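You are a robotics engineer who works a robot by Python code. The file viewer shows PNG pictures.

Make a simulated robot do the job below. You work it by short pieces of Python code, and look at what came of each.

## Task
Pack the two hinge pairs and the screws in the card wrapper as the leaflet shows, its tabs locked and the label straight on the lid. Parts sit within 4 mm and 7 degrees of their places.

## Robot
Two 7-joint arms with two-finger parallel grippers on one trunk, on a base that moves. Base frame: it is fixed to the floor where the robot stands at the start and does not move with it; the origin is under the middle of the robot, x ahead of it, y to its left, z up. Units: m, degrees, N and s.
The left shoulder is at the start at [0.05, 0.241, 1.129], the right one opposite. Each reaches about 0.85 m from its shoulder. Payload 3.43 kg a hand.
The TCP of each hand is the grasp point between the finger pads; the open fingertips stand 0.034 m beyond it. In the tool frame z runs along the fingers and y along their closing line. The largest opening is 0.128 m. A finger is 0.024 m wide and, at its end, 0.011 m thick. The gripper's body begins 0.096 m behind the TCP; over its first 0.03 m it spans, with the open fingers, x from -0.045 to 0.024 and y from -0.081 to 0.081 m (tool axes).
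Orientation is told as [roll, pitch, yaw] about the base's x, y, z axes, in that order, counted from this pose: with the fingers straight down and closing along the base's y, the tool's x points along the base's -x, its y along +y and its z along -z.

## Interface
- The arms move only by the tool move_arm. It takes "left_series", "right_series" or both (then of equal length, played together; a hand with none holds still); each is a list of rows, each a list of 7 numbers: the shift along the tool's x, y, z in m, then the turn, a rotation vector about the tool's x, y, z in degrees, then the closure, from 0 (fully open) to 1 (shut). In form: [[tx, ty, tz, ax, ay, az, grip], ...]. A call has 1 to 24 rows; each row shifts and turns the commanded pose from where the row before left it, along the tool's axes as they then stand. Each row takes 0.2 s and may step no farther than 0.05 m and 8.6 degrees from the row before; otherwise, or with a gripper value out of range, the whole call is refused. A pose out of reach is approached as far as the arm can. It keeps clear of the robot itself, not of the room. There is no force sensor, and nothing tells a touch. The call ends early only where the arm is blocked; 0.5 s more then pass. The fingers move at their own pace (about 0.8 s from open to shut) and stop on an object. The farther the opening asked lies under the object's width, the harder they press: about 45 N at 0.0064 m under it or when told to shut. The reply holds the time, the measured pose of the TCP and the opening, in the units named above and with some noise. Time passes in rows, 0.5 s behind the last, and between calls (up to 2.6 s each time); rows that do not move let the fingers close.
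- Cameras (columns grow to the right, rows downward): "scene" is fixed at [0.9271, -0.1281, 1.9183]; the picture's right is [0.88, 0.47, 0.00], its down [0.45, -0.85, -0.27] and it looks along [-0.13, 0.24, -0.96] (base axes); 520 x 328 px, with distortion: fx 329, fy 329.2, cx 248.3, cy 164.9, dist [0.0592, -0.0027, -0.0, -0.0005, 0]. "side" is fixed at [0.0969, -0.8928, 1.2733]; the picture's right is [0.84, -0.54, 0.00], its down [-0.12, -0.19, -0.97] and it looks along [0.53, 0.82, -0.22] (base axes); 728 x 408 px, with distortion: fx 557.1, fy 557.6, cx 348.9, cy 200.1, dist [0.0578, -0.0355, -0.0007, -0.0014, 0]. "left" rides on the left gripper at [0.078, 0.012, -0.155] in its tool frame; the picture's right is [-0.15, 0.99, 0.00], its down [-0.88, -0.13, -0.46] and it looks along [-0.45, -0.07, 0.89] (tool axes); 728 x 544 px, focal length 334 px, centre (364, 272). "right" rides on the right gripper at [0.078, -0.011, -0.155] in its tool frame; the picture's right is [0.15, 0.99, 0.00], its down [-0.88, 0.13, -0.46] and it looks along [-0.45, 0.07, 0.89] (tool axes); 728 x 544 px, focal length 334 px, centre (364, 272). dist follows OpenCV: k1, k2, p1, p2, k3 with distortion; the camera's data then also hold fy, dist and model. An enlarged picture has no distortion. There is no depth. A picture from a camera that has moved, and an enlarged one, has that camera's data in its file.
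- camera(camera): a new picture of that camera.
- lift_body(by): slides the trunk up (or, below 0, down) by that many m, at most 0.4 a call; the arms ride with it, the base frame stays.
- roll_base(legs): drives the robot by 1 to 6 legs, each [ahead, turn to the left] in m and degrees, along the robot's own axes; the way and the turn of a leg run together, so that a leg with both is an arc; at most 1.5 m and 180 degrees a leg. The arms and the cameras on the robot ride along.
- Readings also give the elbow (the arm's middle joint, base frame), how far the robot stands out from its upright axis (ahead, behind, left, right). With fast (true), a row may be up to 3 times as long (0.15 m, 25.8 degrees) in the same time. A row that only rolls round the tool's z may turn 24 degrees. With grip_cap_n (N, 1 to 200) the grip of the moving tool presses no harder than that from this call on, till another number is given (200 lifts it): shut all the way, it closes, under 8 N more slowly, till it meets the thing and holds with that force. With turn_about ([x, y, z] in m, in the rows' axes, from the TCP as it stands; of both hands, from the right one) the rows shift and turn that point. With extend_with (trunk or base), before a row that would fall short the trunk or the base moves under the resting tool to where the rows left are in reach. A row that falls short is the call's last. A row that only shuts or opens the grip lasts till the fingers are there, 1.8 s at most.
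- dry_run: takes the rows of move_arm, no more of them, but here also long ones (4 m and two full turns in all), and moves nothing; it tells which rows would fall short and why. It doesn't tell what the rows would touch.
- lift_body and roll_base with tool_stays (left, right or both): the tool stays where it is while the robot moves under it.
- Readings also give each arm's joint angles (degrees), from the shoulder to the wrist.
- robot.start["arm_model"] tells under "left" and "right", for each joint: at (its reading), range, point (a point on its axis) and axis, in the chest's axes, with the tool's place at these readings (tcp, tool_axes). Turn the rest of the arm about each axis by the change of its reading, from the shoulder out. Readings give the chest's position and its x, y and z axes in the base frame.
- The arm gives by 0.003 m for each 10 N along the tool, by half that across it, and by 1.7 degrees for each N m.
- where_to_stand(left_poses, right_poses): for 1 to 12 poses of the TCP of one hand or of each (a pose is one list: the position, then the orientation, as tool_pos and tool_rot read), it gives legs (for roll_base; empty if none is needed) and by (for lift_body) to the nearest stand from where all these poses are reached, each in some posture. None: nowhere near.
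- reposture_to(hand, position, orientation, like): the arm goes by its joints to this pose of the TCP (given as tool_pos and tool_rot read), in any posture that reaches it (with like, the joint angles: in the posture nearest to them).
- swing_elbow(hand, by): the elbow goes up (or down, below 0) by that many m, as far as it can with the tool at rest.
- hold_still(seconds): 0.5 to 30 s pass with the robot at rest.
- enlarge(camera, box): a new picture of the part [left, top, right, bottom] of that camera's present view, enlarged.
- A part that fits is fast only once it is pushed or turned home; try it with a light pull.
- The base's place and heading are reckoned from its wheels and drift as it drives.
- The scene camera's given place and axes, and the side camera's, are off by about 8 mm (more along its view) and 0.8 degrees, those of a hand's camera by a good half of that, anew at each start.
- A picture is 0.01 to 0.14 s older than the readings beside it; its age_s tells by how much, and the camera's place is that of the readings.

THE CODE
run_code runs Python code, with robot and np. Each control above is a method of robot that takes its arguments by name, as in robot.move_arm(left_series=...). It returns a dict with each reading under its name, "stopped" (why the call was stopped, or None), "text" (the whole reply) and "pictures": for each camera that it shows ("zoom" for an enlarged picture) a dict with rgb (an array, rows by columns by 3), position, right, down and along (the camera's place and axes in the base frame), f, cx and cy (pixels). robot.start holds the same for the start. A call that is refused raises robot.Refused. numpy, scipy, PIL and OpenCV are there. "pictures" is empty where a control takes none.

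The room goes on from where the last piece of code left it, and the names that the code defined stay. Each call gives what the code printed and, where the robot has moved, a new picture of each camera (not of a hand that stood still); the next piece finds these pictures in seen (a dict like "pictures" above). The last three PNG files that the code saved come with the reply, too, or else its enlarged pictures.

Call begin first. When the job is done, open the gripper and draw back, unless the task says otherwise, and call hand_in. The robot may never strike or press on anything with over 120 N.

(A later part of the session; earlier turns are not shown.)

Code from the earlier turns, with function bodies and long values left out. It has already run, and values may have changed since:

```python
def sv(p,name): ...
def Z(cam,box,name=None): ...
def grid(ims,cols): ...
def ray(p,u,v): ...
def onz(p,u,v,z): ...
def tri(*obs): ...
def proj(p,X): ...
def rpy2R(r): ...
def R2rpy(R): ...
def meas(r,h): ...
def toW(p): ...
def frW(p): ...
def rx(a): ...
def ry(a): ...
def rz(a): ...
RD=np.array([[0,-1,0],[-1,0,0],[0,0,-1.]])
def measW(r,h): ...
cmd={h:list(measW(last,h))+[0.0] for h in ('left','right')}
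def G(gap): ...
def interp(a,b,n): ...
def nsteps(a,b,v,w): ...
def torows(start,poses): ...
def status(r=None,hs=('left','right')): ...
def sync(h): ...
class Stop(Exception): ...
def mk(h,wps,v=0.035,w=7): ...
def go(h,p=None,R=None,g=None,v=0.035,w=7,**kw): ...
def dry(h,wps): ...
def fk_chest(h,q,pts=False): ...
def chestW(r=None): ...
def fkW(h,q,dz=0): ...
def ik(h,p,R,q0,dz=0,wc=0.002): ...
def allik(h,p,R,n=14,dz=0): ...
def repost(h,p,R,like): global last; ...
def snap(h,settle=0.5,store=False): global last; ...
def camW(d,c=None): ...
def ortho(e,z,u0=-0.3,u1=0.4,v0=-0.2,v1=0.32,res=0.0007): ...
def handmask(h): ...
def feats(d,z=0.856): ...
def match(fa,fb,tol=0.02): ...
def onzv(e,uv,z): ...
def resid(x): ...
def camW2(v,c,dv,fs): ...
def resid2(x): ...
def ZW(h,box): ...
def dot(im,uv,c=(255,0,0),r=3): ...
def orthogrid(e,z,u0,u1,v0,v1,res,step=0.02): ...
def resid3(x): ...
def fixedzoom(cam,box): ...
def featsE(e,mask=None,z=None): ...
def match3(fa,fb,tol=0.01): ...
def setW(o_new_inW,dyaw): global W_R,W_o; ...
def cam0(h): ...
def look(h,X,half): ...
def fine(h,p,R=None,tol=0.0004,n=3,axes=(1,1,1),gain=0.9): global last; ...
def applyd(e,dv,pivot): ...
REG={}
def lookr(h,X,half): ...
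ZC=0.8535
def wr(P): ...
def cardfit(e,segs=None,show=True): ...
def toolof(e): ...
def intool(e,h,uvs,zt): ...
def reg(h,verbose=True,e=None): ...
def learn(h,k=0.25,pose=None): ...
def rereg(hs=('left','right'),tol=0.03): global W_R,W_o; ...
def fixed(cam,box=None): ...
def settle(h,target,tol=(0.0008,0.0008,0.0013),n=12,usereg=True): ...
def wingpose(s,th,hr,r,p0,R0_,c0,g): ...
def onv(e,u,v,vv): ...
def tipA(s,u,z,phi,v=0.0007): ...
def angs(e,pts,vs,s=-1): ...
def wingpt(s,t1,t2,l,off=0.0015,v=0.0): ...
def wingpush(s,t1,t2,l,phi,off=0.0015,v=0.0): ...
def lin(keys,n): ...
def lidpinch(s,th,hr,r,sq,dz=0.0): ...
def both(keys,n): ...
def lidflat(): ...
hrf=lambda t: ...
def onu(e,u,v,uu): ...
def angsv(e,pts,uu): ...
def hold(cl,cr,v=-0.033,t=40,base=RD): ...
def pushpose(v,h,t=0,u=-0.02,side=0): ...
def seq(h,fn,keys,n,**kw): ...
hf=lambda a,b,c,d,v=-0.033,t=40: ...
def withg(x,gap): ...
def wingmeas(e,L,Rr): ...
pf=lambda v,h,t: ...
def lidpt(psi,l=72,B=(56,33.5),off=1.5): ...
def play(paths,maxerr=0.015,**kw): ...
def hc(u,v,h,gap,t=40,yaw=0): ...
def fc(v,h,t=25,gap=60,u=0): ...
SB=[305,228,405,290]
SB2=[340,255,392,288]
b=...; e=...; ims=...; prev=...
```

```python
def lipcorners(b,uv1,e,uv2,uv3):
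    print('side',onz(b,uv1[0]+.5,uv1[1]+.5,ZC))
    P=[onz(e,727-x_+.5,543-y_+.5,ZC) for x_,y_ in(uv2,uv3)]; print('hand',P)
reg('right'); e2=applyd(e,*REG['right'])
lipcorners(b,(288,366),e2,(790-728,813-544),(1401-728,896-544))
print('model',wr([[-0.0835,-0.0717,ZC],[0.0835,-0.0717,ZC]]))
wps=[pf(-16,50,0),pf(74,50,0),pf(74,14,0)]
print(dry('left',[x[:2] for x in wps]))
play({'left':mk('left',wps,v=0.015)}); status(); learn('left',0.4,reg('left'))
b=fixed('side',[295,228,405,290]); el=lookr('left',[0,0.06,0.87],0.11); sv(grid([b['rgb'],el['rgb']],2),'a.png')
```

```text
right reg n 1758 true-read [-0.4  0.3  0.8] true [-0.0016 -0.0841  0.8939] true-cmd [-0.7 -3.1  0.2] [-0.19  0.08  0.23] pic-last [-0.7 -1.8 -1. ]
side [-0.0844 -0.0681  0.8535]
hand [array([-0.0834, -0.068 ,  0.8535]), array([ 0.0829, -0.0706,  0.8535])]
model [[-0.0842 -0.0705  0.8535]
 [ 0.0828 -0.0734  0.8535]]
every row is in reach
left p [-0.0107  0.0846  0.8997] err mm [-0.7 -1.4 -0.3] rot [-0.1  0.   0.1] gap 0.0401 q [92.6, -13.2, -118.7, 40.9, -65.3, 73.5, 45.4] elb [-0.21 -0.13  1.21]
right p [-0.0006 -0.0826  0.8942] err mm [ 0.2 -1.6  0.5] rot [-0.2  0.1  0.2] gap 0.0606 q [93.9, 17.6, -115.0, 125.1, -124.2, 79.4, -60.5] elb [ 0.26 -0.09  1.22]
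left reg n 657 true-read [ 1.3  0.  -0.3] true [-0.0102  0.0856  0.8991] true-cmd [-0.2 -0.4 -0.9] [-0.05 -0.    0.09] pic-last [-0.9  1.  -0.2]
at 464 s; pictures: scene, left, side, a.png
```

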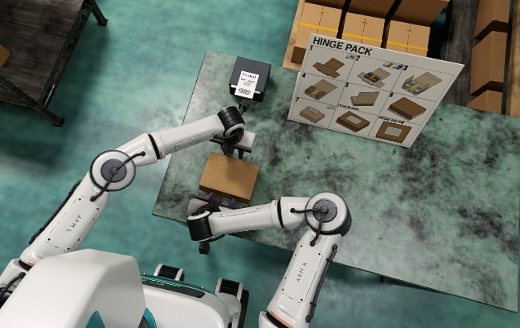

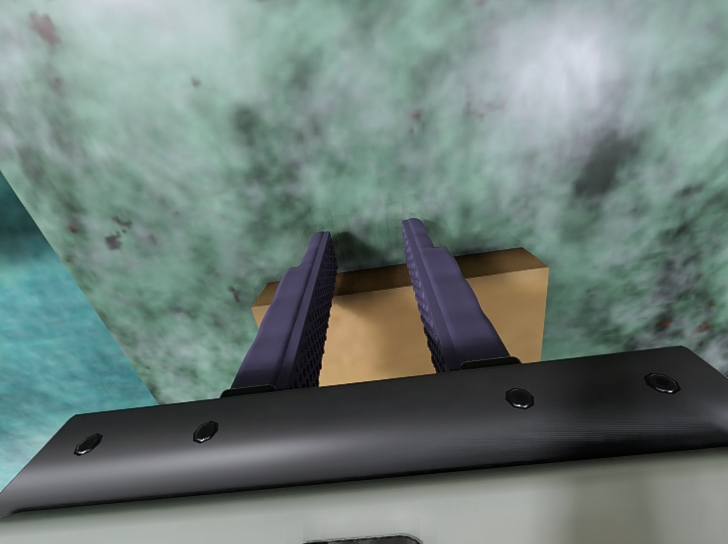

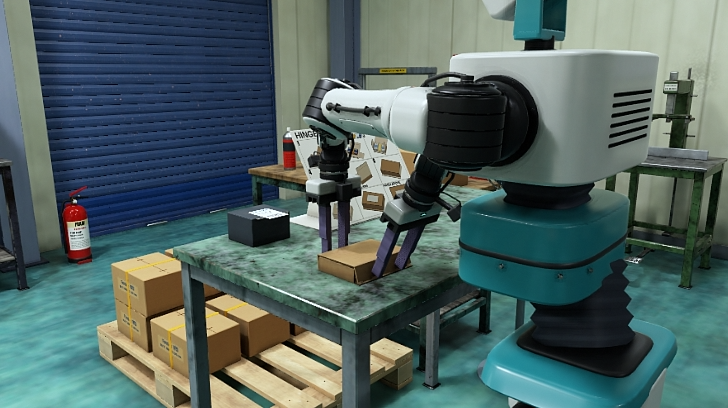

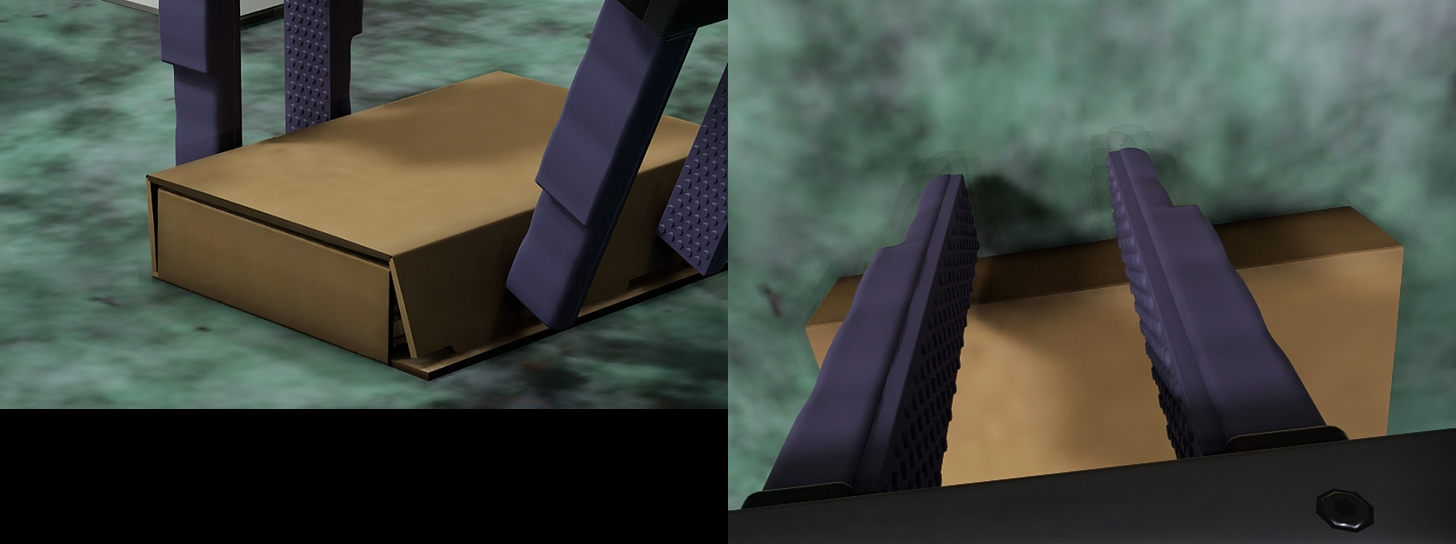

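```python
ims=[]; SB3=[305,238,395,290]
seq('left',pf,[(74,14,0),(65,14,0),(62.5,14,0)],[3,2]); status(); ims+=[fixed('side',SB3)['rgb'],fixed('side',SB2)['rgb']]
seq('left',pf,[(62.5,14,0),(60.5,14,0)],[2]); status(); ims+=[fixed('side',SB3)['rgb'],fixed('side',SB2)['rgb']]
seq('right',fc,[prev,(-53.5,16)],[2]); prev=(-53.5,16); status(); ims+=[fixed('side',SB3)['rgb'],fixed('side',SB2)['rgb']]
sv(grid(ims,2),'a.png')
```

```text
left p [-0.01    0.0781  0.9004] err mm [0.1 3.6 0.4] rot [ 0.2 -0.   0.2] gap 0.0401 q [94.2, -11.3, -118.8, 46.6, -65.9, 71.8, 48.6] elb [-0.22 -0.12  1.22]
right p [-0.0005 -0.0823  0.894 ] err mm [ 0.4 -1.3  0.3] rot [-0.3  0.3  0.4] gap 0.0606 q [93.9, 17.6, -115.0, 125.1, -124.2, 79.4, -60.5] elb [ 0.26 -0.09  1.22]
left p [-0.0105  0.0747  0.9001] err mm [-0.3  2.3  0.1] rot [ 0.3 -0.   0.2] gap 0.0401 q [94.4, -11.0, -118.9, 47.5, -66.0, 71.6, 49.2] elb [-0.22 -0.12  1.22]
right p [-0.0002 -0.082   0.8925] err mm [ 0.6 -1.  -1.2] rot [-0.3  0.1  0.2] gap 0.0606 q [93.9, 17.6, -115.1, 125.0, -124.2, 79.4, -60.5] elb [ 0.26 -0.09  1.22]
left p [-0.0105  0.0747  0.9001] err mm [-0.3  2.3  0.1] rot [ 0.2 -0.   0.2] gap 0.0401 q [94.4, -11.1, -118.9, 47.4, -65.9, 71.7, 49.2] elb [-0.22 -0.12  1.22]
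right p [ 0.0007 -0.0809  0.8927] err mm [ 1.5 -2.  -1. ] rot [-0.3  0.2  0.2] gap 0.0606 q [93.9, 17.8, -115.1, 124.7, -124.2, 79.1, -60.9] elb [ 0.26 -0.1   1.22]
at 467 s; pictures: scene, right, left, side, a.png
```

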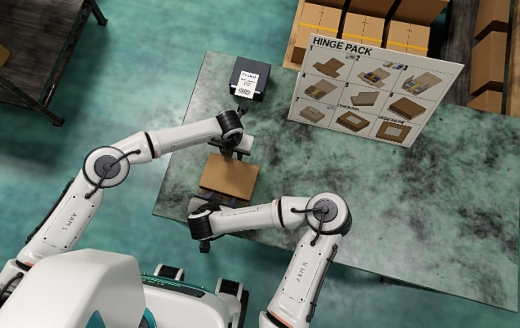

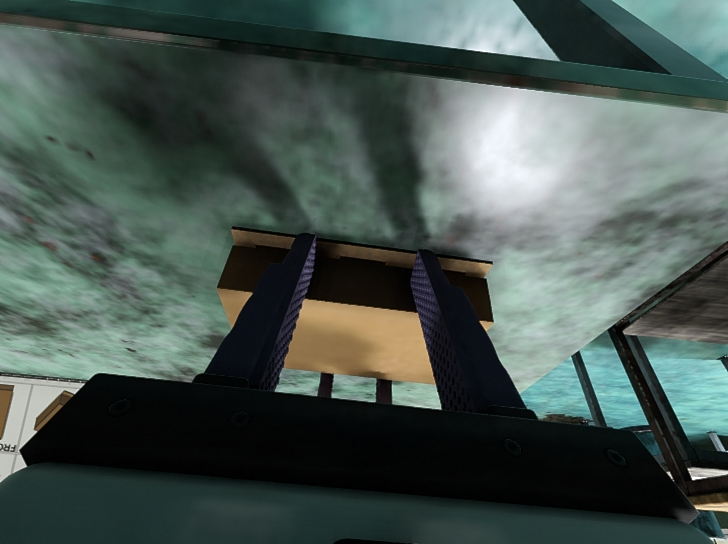

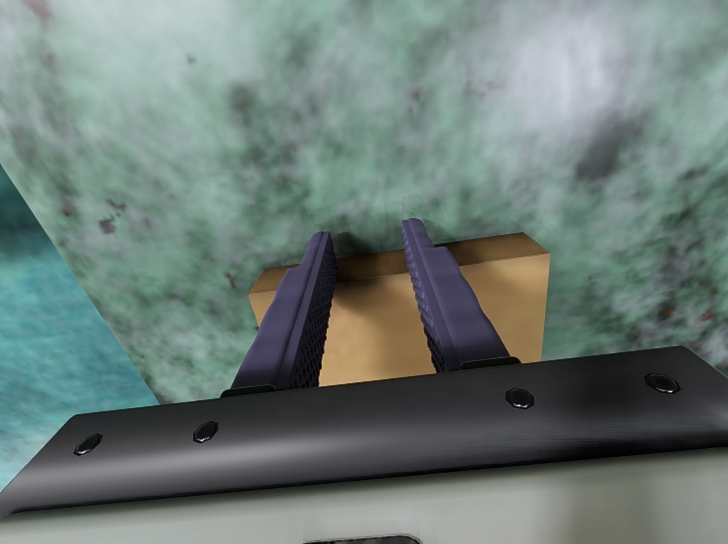

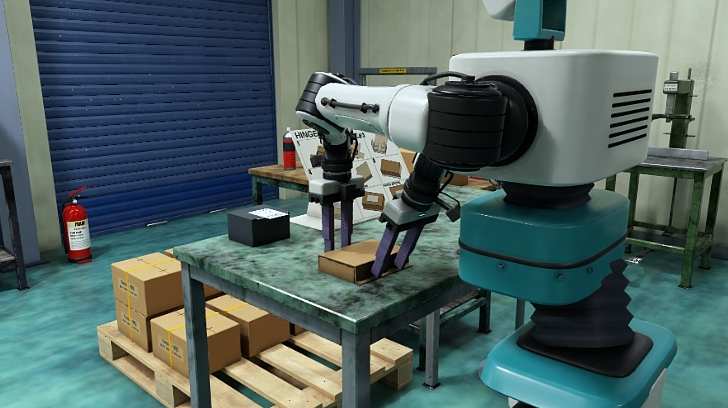

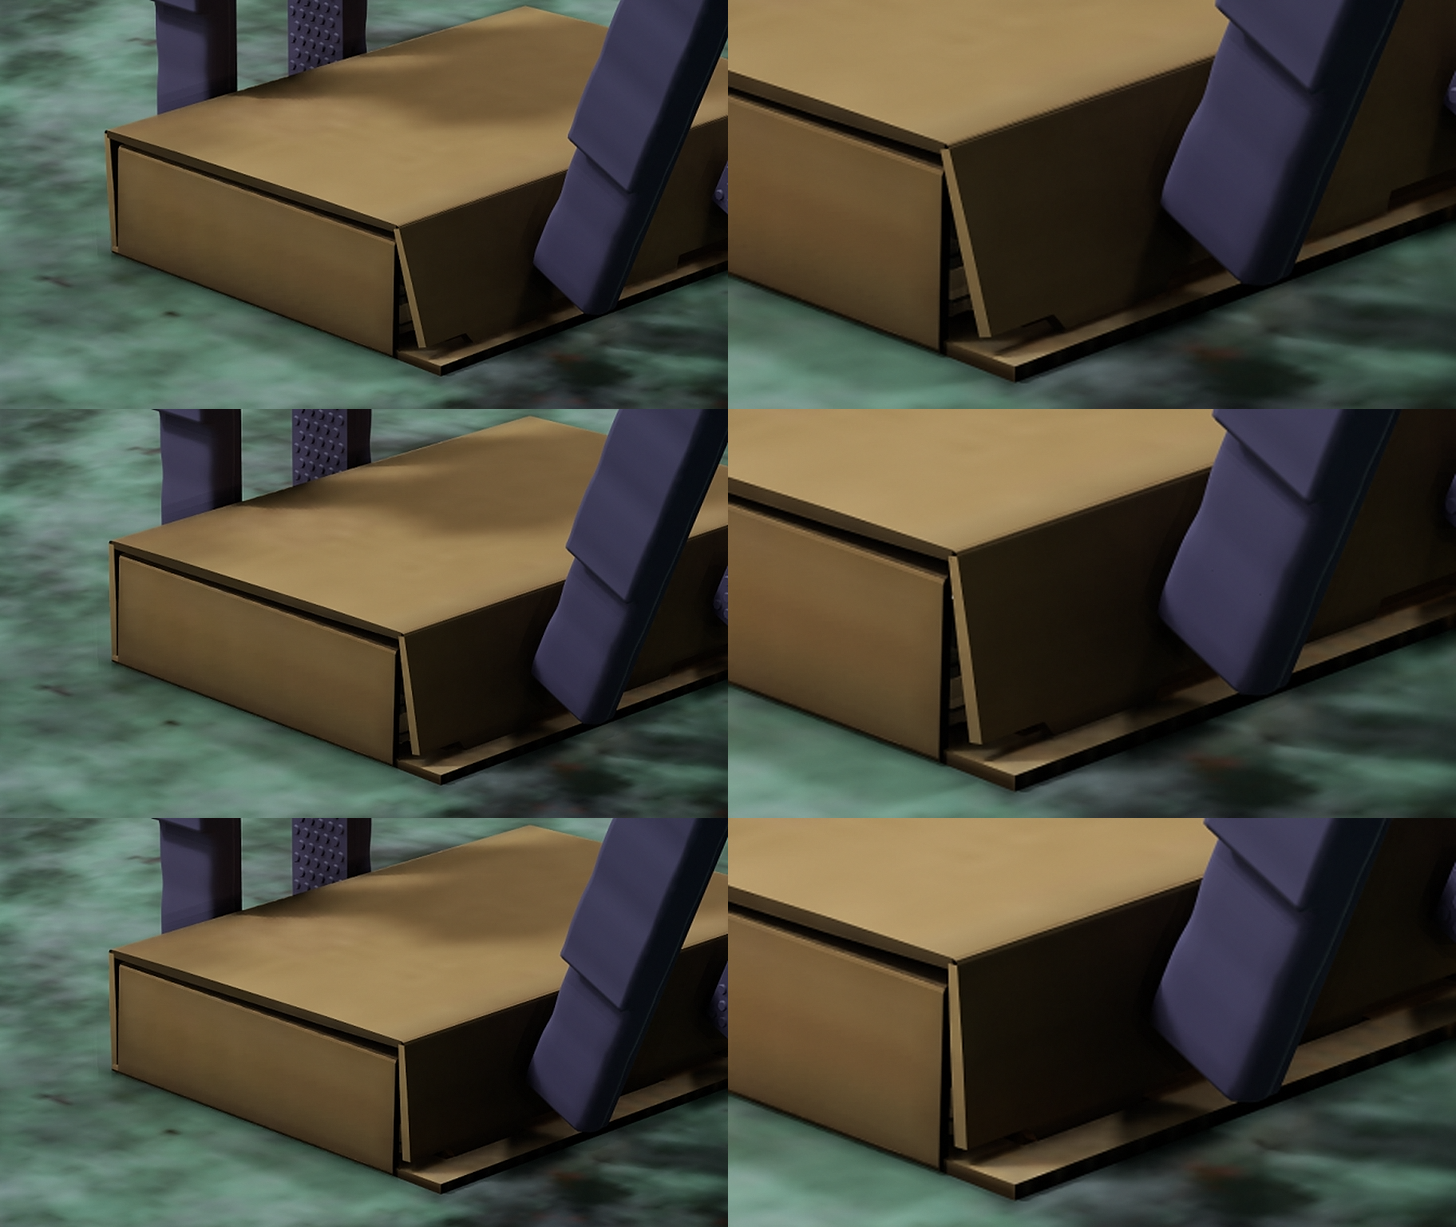

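```python
b=fixed('side',SB2); angsv(b,[(232,146),(240,331)],-0.0838); print(onz(b,288.5,366.5,ZC))
def br(im,g=0.55): return (255*(im/255.)**g).astype(np.uint8)
reg('right')
e=lookr('right',[0,-0.056,0.856],0.035); e3=lookr('right',[-0.062,-0.056,0.856],0.035); e4=lookr('right',[0.062,-0.056,0.856],0.035)
sv(grid([br(b['rgb']),br(e['rgb'][::-1,::-1]),br(e3['rgb'][::-1,::-1]),br(e4['rgb'][::-1,::-1])],2),'a.png')
```

```text
[[-0.0838 -0.0549  0.8881]
 [-0.0838 -0.0565  0.8563]] [267.0681] [0.0318]
[-0.0844 -0.0681  0.8535]
right reg n 1571 true-read [-0.6  0.6  0.8] true [-0.0012 -0.0809  0.8932] true-cmd [-0.4 -2.  -0.6] [-0.16  0.12  0.21] pic-last [-1.3 -0.6 -0.3]
at 467 s; pictures: a.png
```

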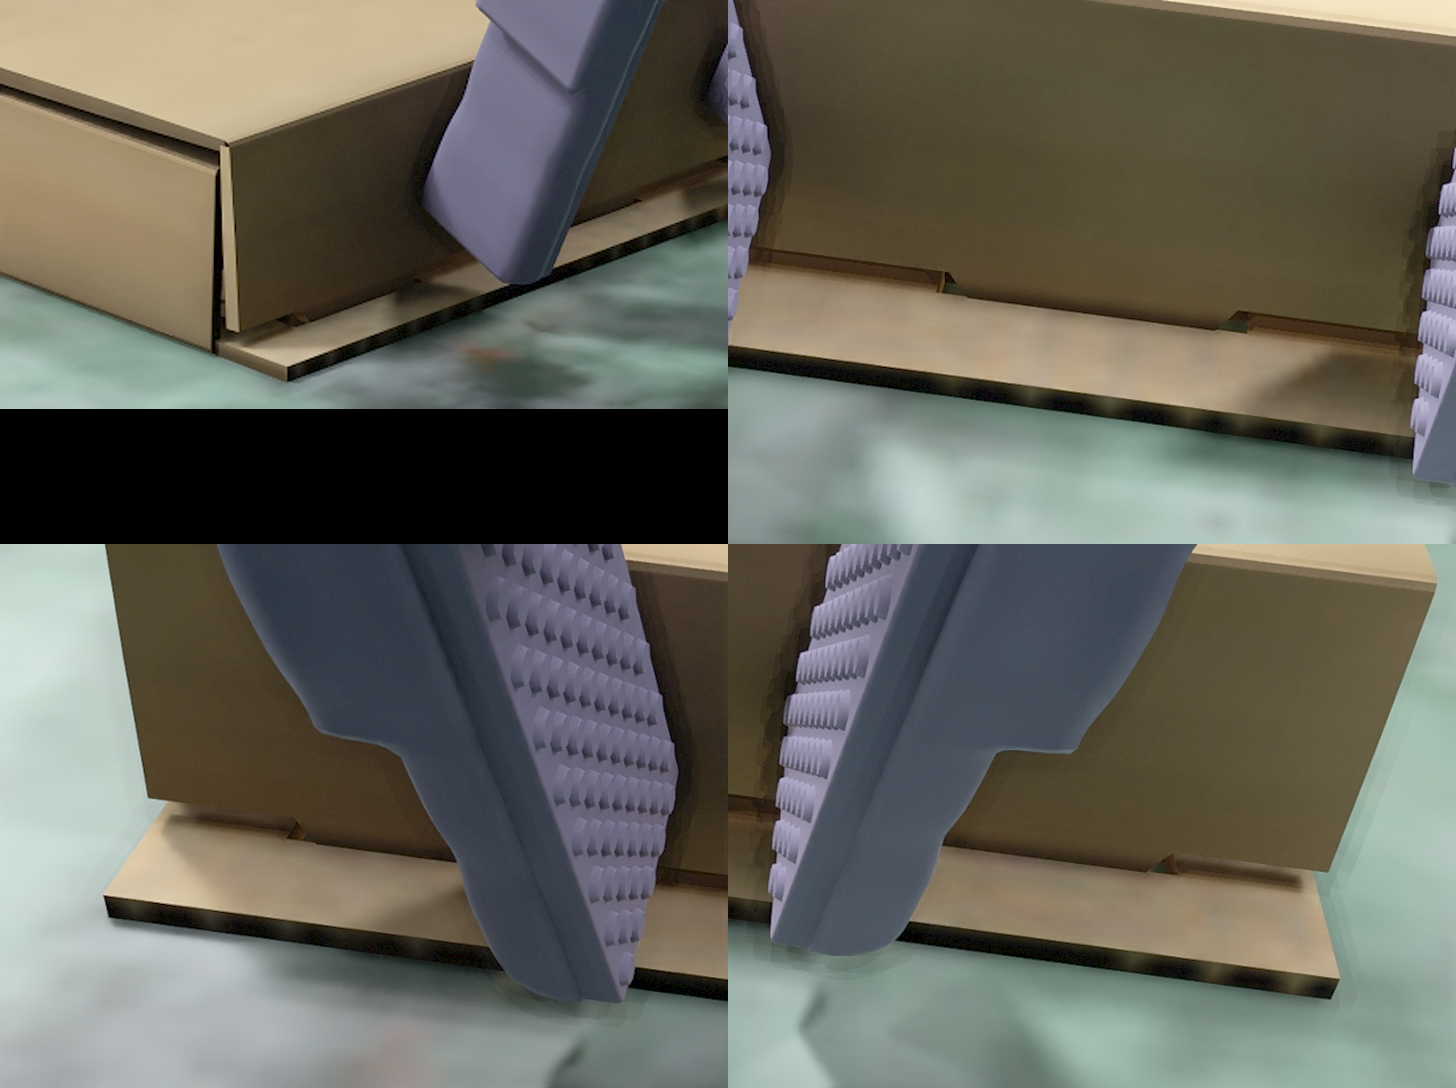

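```python
def tabs(name='a.png'):
    reg('right',False); b=fixed('side',SB2); e=lookr('right',wr([0,-0.056,0.856])[0],0.035); e4=lookr('right',wr([0.062,-0.056,0.856])[0],0.035)
    sv(grid([br(b['rgb']),br(fixed('side',SB3)['rgb']),br(e['rgb'][::-1,::-1]),br(e4['rgb'][::-1,::-1])],2),name); return b
seq('right',fc,[prev,(-52.3,16),(-52.3,13)],[1,2]); prev=(-52.3,13); status(); b=tabs()
```

```text
left p [-0.0105  0.0747  0.9001] err mm [-0.3  2.3  0.1] rot [ 0.2 -0.   0.2] gap 0.0401 q [94.4, -11.1, -118.9, 47.3, -65.9, 71.7, 49.1] elb [-0.22 -0.12  1.22]
right p [ 0.0001 -0.0811  0.8881] err mm [ 1.  -3.3 -2.6] rot [-0.4  0.2  0.3] gap 0.0606 q [93.6, 17.9, -115.4, 124.4, -124.5, 78.7, -61.0] elb [ 0.26 -0.09  1.22]
at 468 s; pictures: scene, right, side, a.png
```

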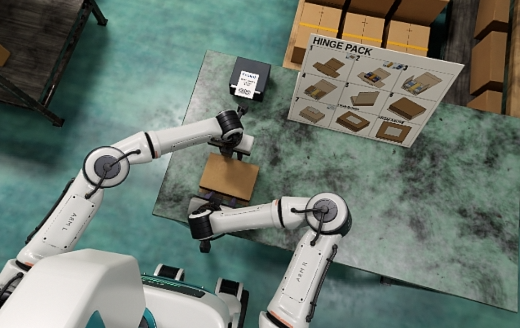

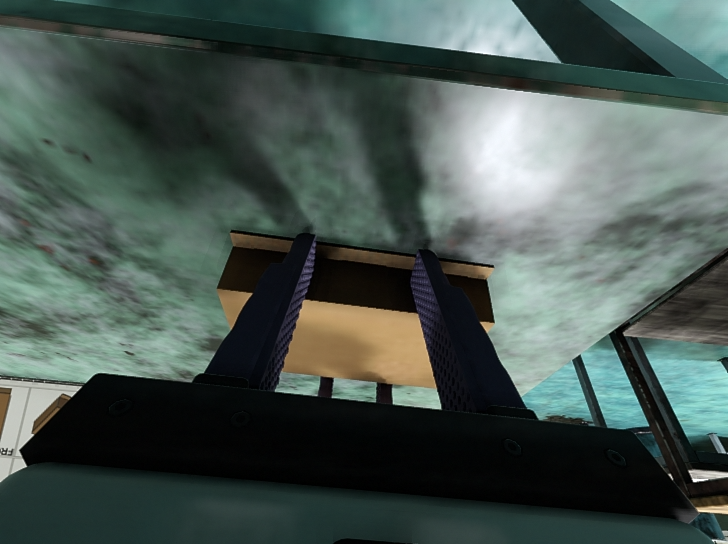

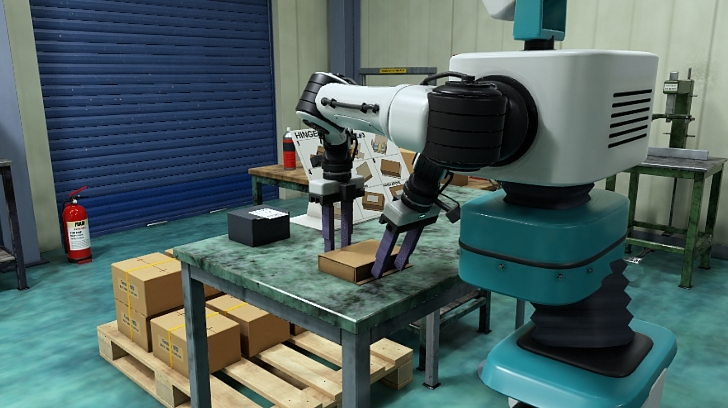

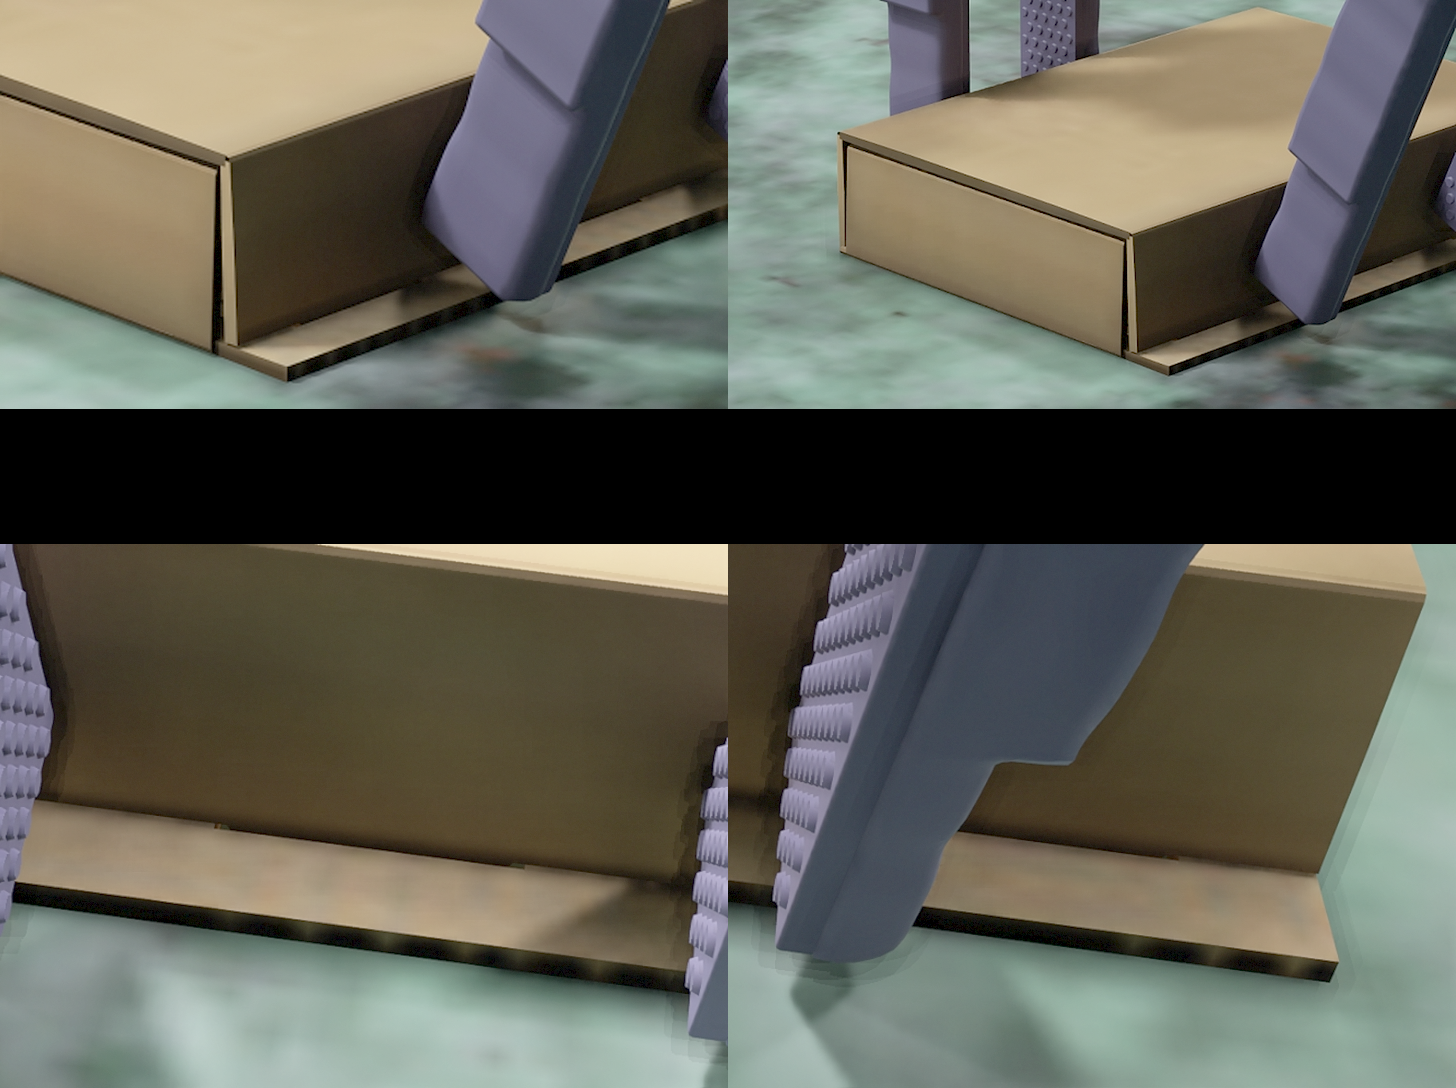

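```python
play({'left':mk('left',[pf(72,14,0),pf(72,48,0),pf(2,48,0)],v=0.015)}); learn('left',0.3)
seq('left',pf,[(2,48,0),(2,37,0),(2,32.5,0)],[2,2]); status()
seq('right',fc,[prev,(-58,13),(-72,16)],[3,2]); status(hs=('right',))
b=tabs('a.png')
wps=[hc(0,-95,50,100,33),hc(0,-52,48,100,33),hc(0,-52,30,100,33)]
print(dry('right',[x[:2] for x in wps]))
```

```text
left p [-0.011   0.0139  0.9194] err mm [ 0.2 -0.   0.9] rot [-0.1  0.   0.1] gap 0.0401 q [102.8, -4.7, -119.4, 70.7, -66.1, 66.8, 62.6] elb [-0.25 -0.13  1.27]
right p [ 0.0001 -0.0807  0.8884] err mm [ 0.9 -3.  -2.3] rot [-0.3  0.2  0.2] gap 0.0606 q [93.7, 17.9, -115.3, 124.4, -124.4, 78.8, -61.1] elb [ 0.26 -0.09  1.22]
right p [-0.003  -0.0975  0.892 ] err mm [-1.9  0.  -1.7] rot [0.  0.2 0.2] gap 0.0606 q [93.5, 16.7, -115.0, 127.3, -124.9, 81.3, -57.6] elb [ 0.26 -0.1   1.22]
every row is in reach
at 473 s; pictures: scene, right, left, side, a.png
```

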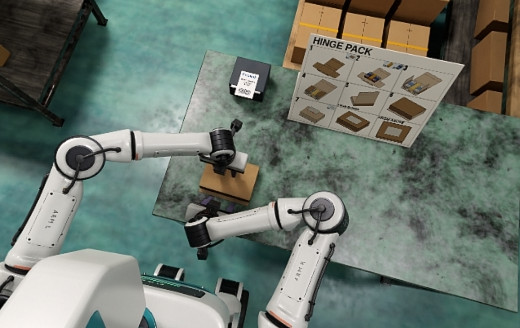

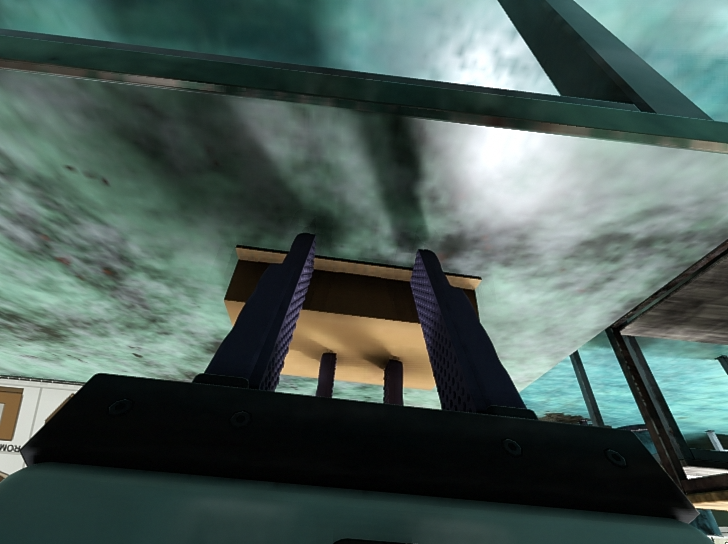

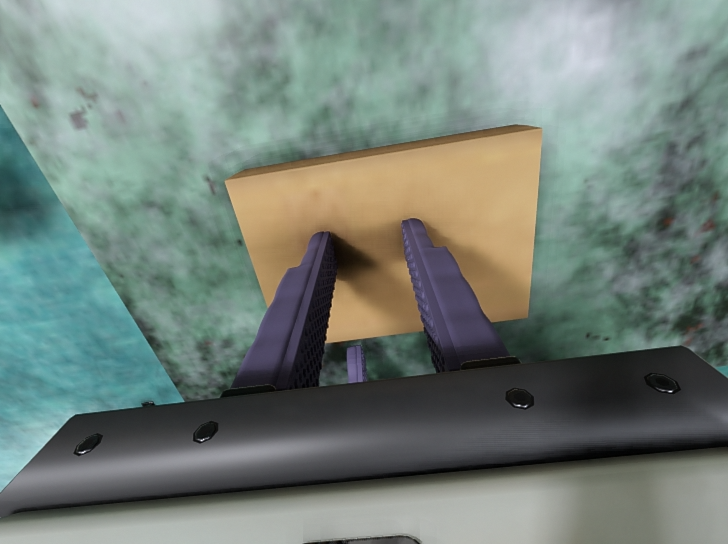

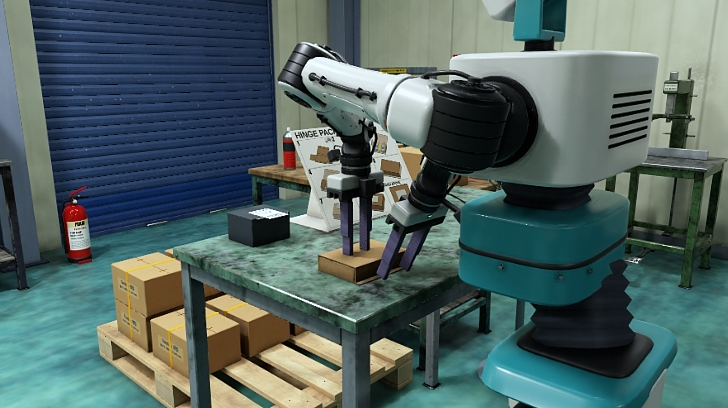

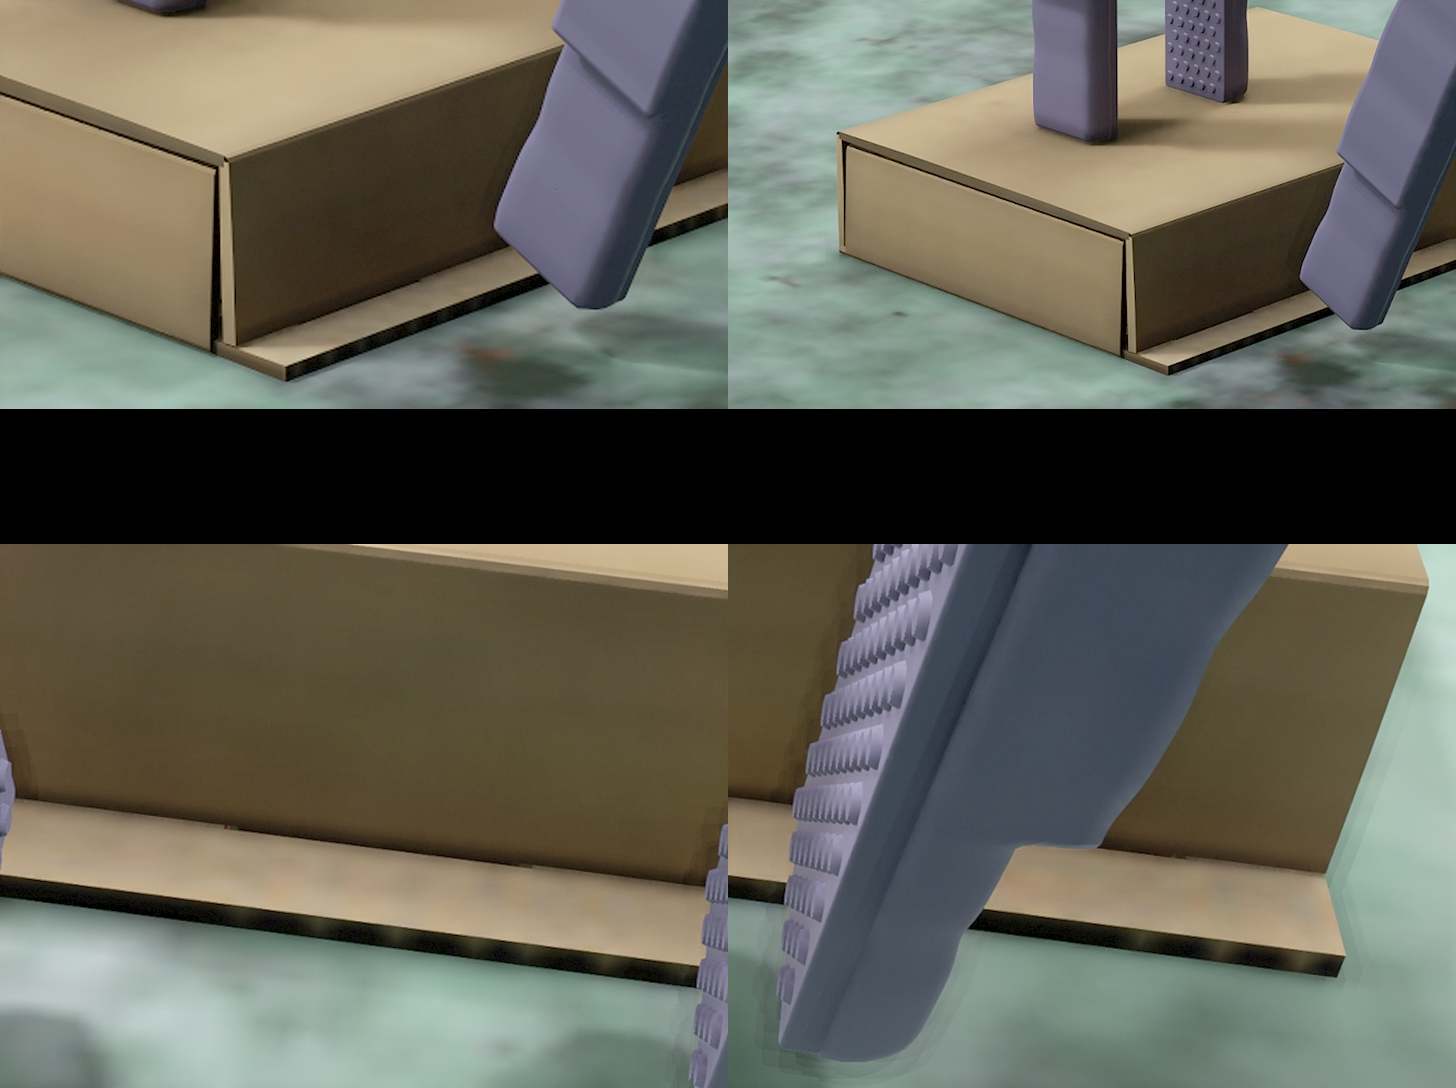

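```python
play({'right':mk('right',[hc(0,-95,50,100,33),hc(0,-50,46,100,33)],v=0.015)}); learn('right',0.3)
play({'right':mk('right',[hc(0,-50,37,100,33),hc(0,-50,30.5,100,33)],v=0.003)}); last=robot.hold_still(seconds=1.5); status()
p1=fixed('side',SB3)
play({'right':mk('right',[hc(0,-50,45,100,33),hc(0,-85,55,128,33)],v=0.015)})
go('left',cmd['left'][0]+[0,0.01,0.04],v=0.008); last=robot.hold_still(seconds=5)
b=tabs('a.png'); sv(p1,'b.png')
```

```text
left p [-0.011   0.0139  0.9194] err mm [ 0.2 -0.   0.9] rot [0.  0.  0.1] gap 0.0401 q [102.9, -4.6, -119.4, 70.8, -66.1, 66.9, 62.6] elb [-0.25 -0.13  1.27]
right p [-0.0001 -0.0596  0.9214] err mm [ 0.4 -0.9  3.8] rot [ 0.4 -0.  -0.1] gap 0.0994 q [97.6, 16.3, -115.7, 126.5, -128.5, 83.3, -57.1] elb [ 0.26 -0.1   1.24]
at 486 s; pictures: scene, right, left, side, a.png, b.png
```

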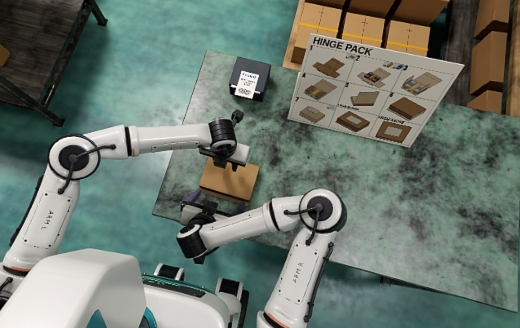

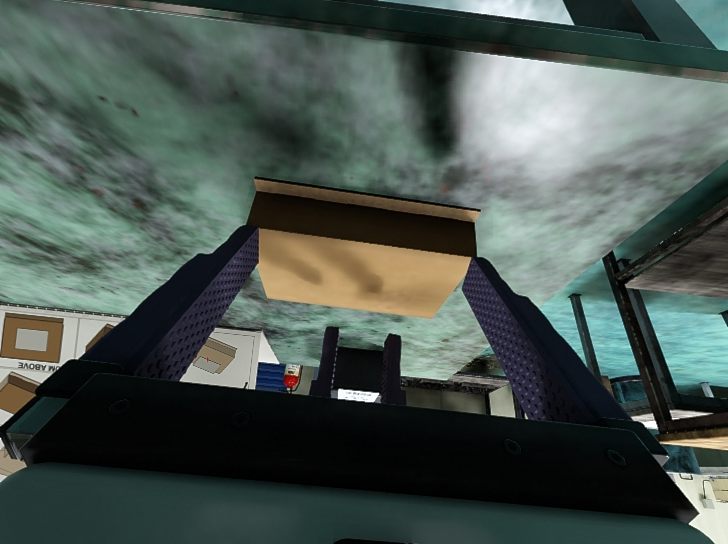

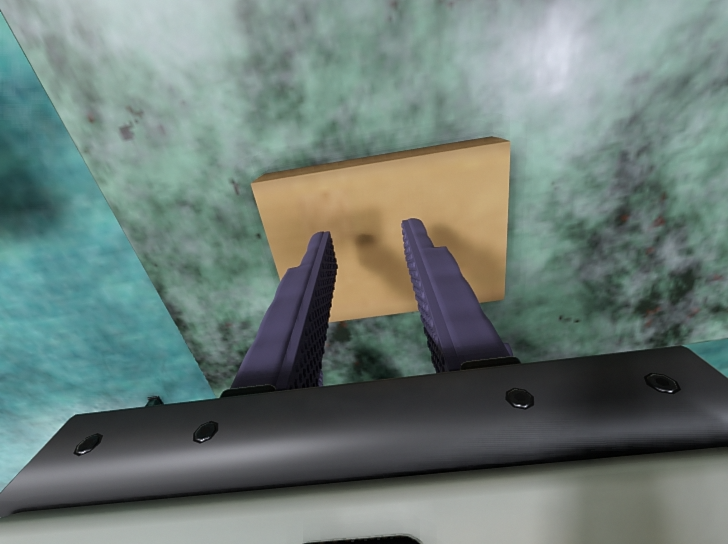

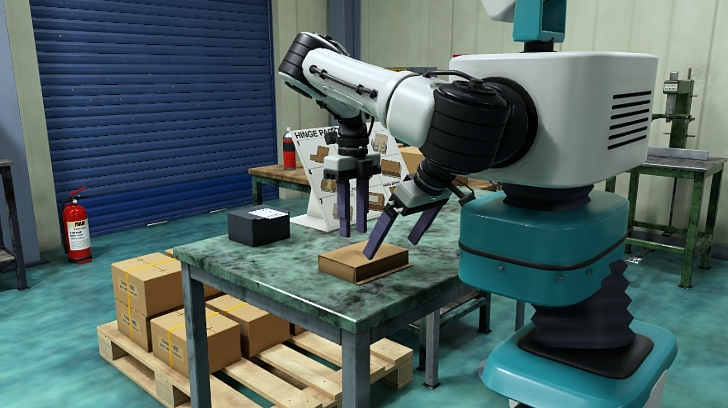

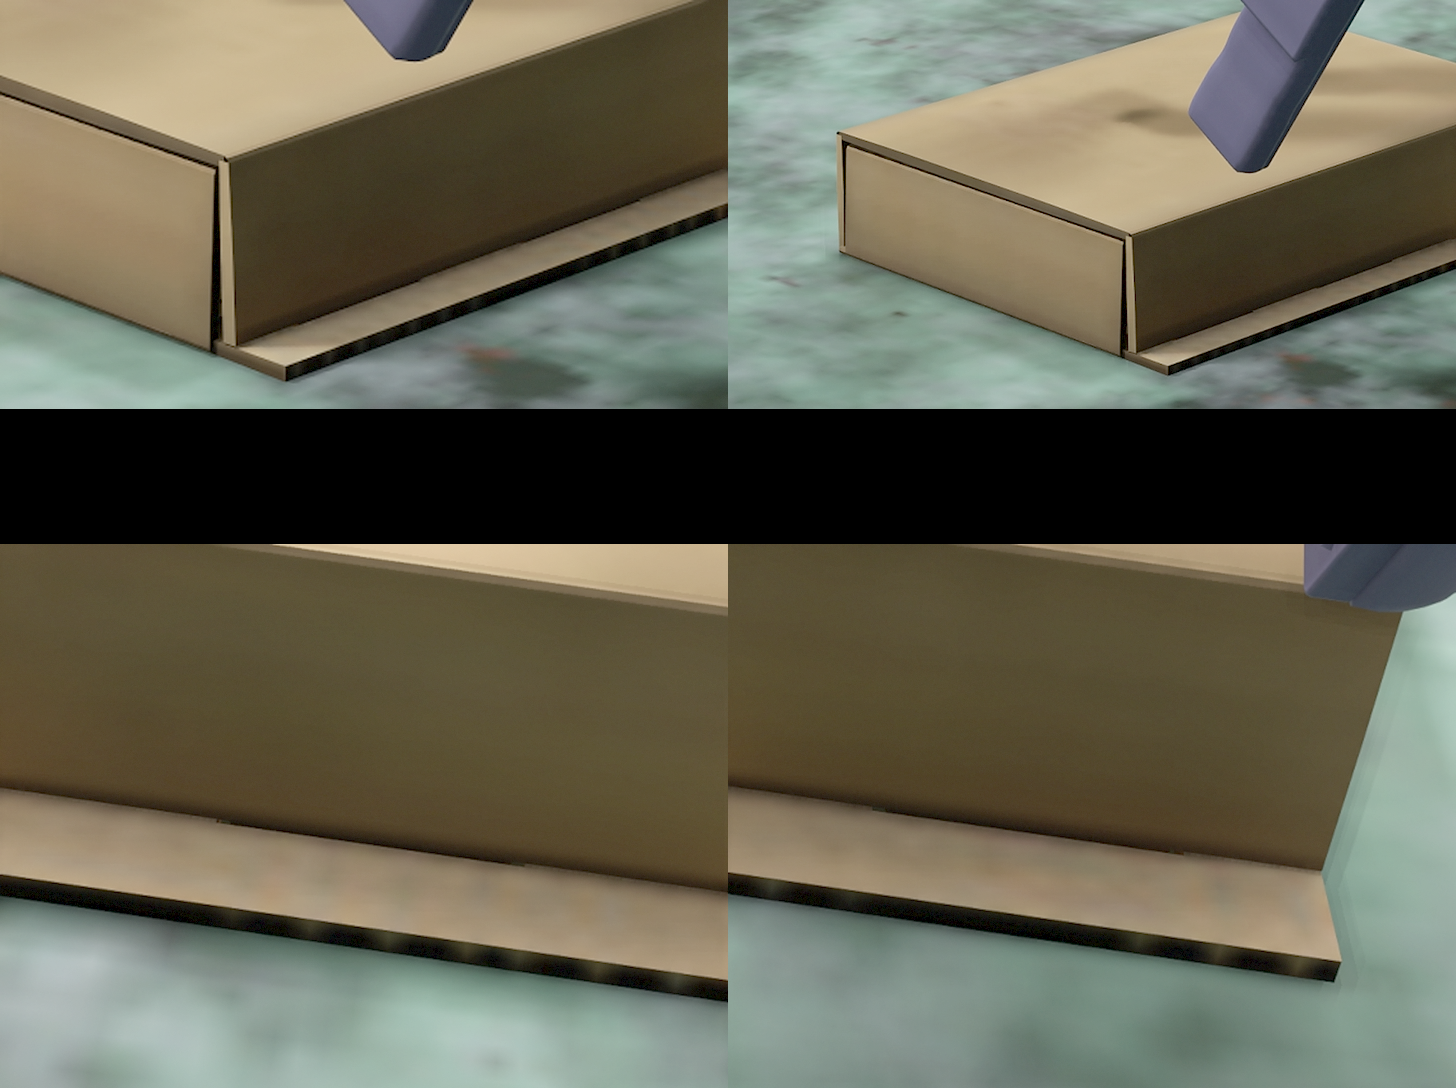

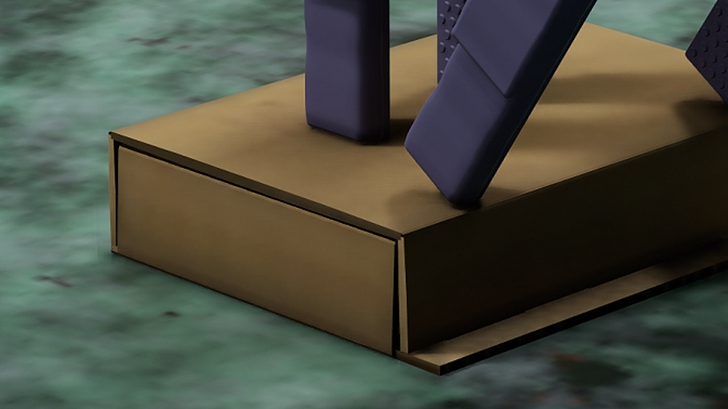

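```python
WOFF=np.array([0.0009,0.0024,-0.95])
play({'right':mk('right',[([0.03,-0.08,1.0],rx(15)@RD),([0.25,0.0,1.03],RD)])})
play({'left':mk('left',[([-0.02,0.1,1.0],None),([-0.02,0.2,1.02],rx(25)@rz(180)@RD,0)])}); status(); reg('left')
l1=lookr('left',[-0.02,0.33,0.925],0.09); l2=fixed('side',[222,198,298,250]); l3=fixed('scene',[222,55,280,103]); l4=fixed('scene',[365,112,421,150])
sv(grid([l1['rgb'],l2['rgb'],l3['rgb'],l4['rgb']],2),'a.png')
```

```text
left p [-0.0197  0.201   1.0209] err mm [0.3 1.  0.9] rot [-0.2 -0.3 -0. ] gap 0.1277 q [103.5, -13.3, -119.5, 37.9, -73.9, 63.7, 47.1] elb [-0.21 -0.13  1.27]
right p [ 0.2514 -0.0008  1.0289] err mm [ 1.4 -0.8 -1.1] rot [-0.  -0.1 -0. ] gap 0.1274 q [108.9, 60.4, -103.3, 104.4, -80.3, 90.8, -133.5] elb [ 0.46 -0.22  1.25]
left reg n 195 true-read [ 2.7  0.4 -1.1] true [-0.0195  0.2015  1.02  ] true-cmd [ 0.5  1.5 -0. ] [-0.15 -0.24 -0.02] pic-last [-2.5  0.1  0.2]
at 490 s; pictures: scene, right, left, side, a.png
```

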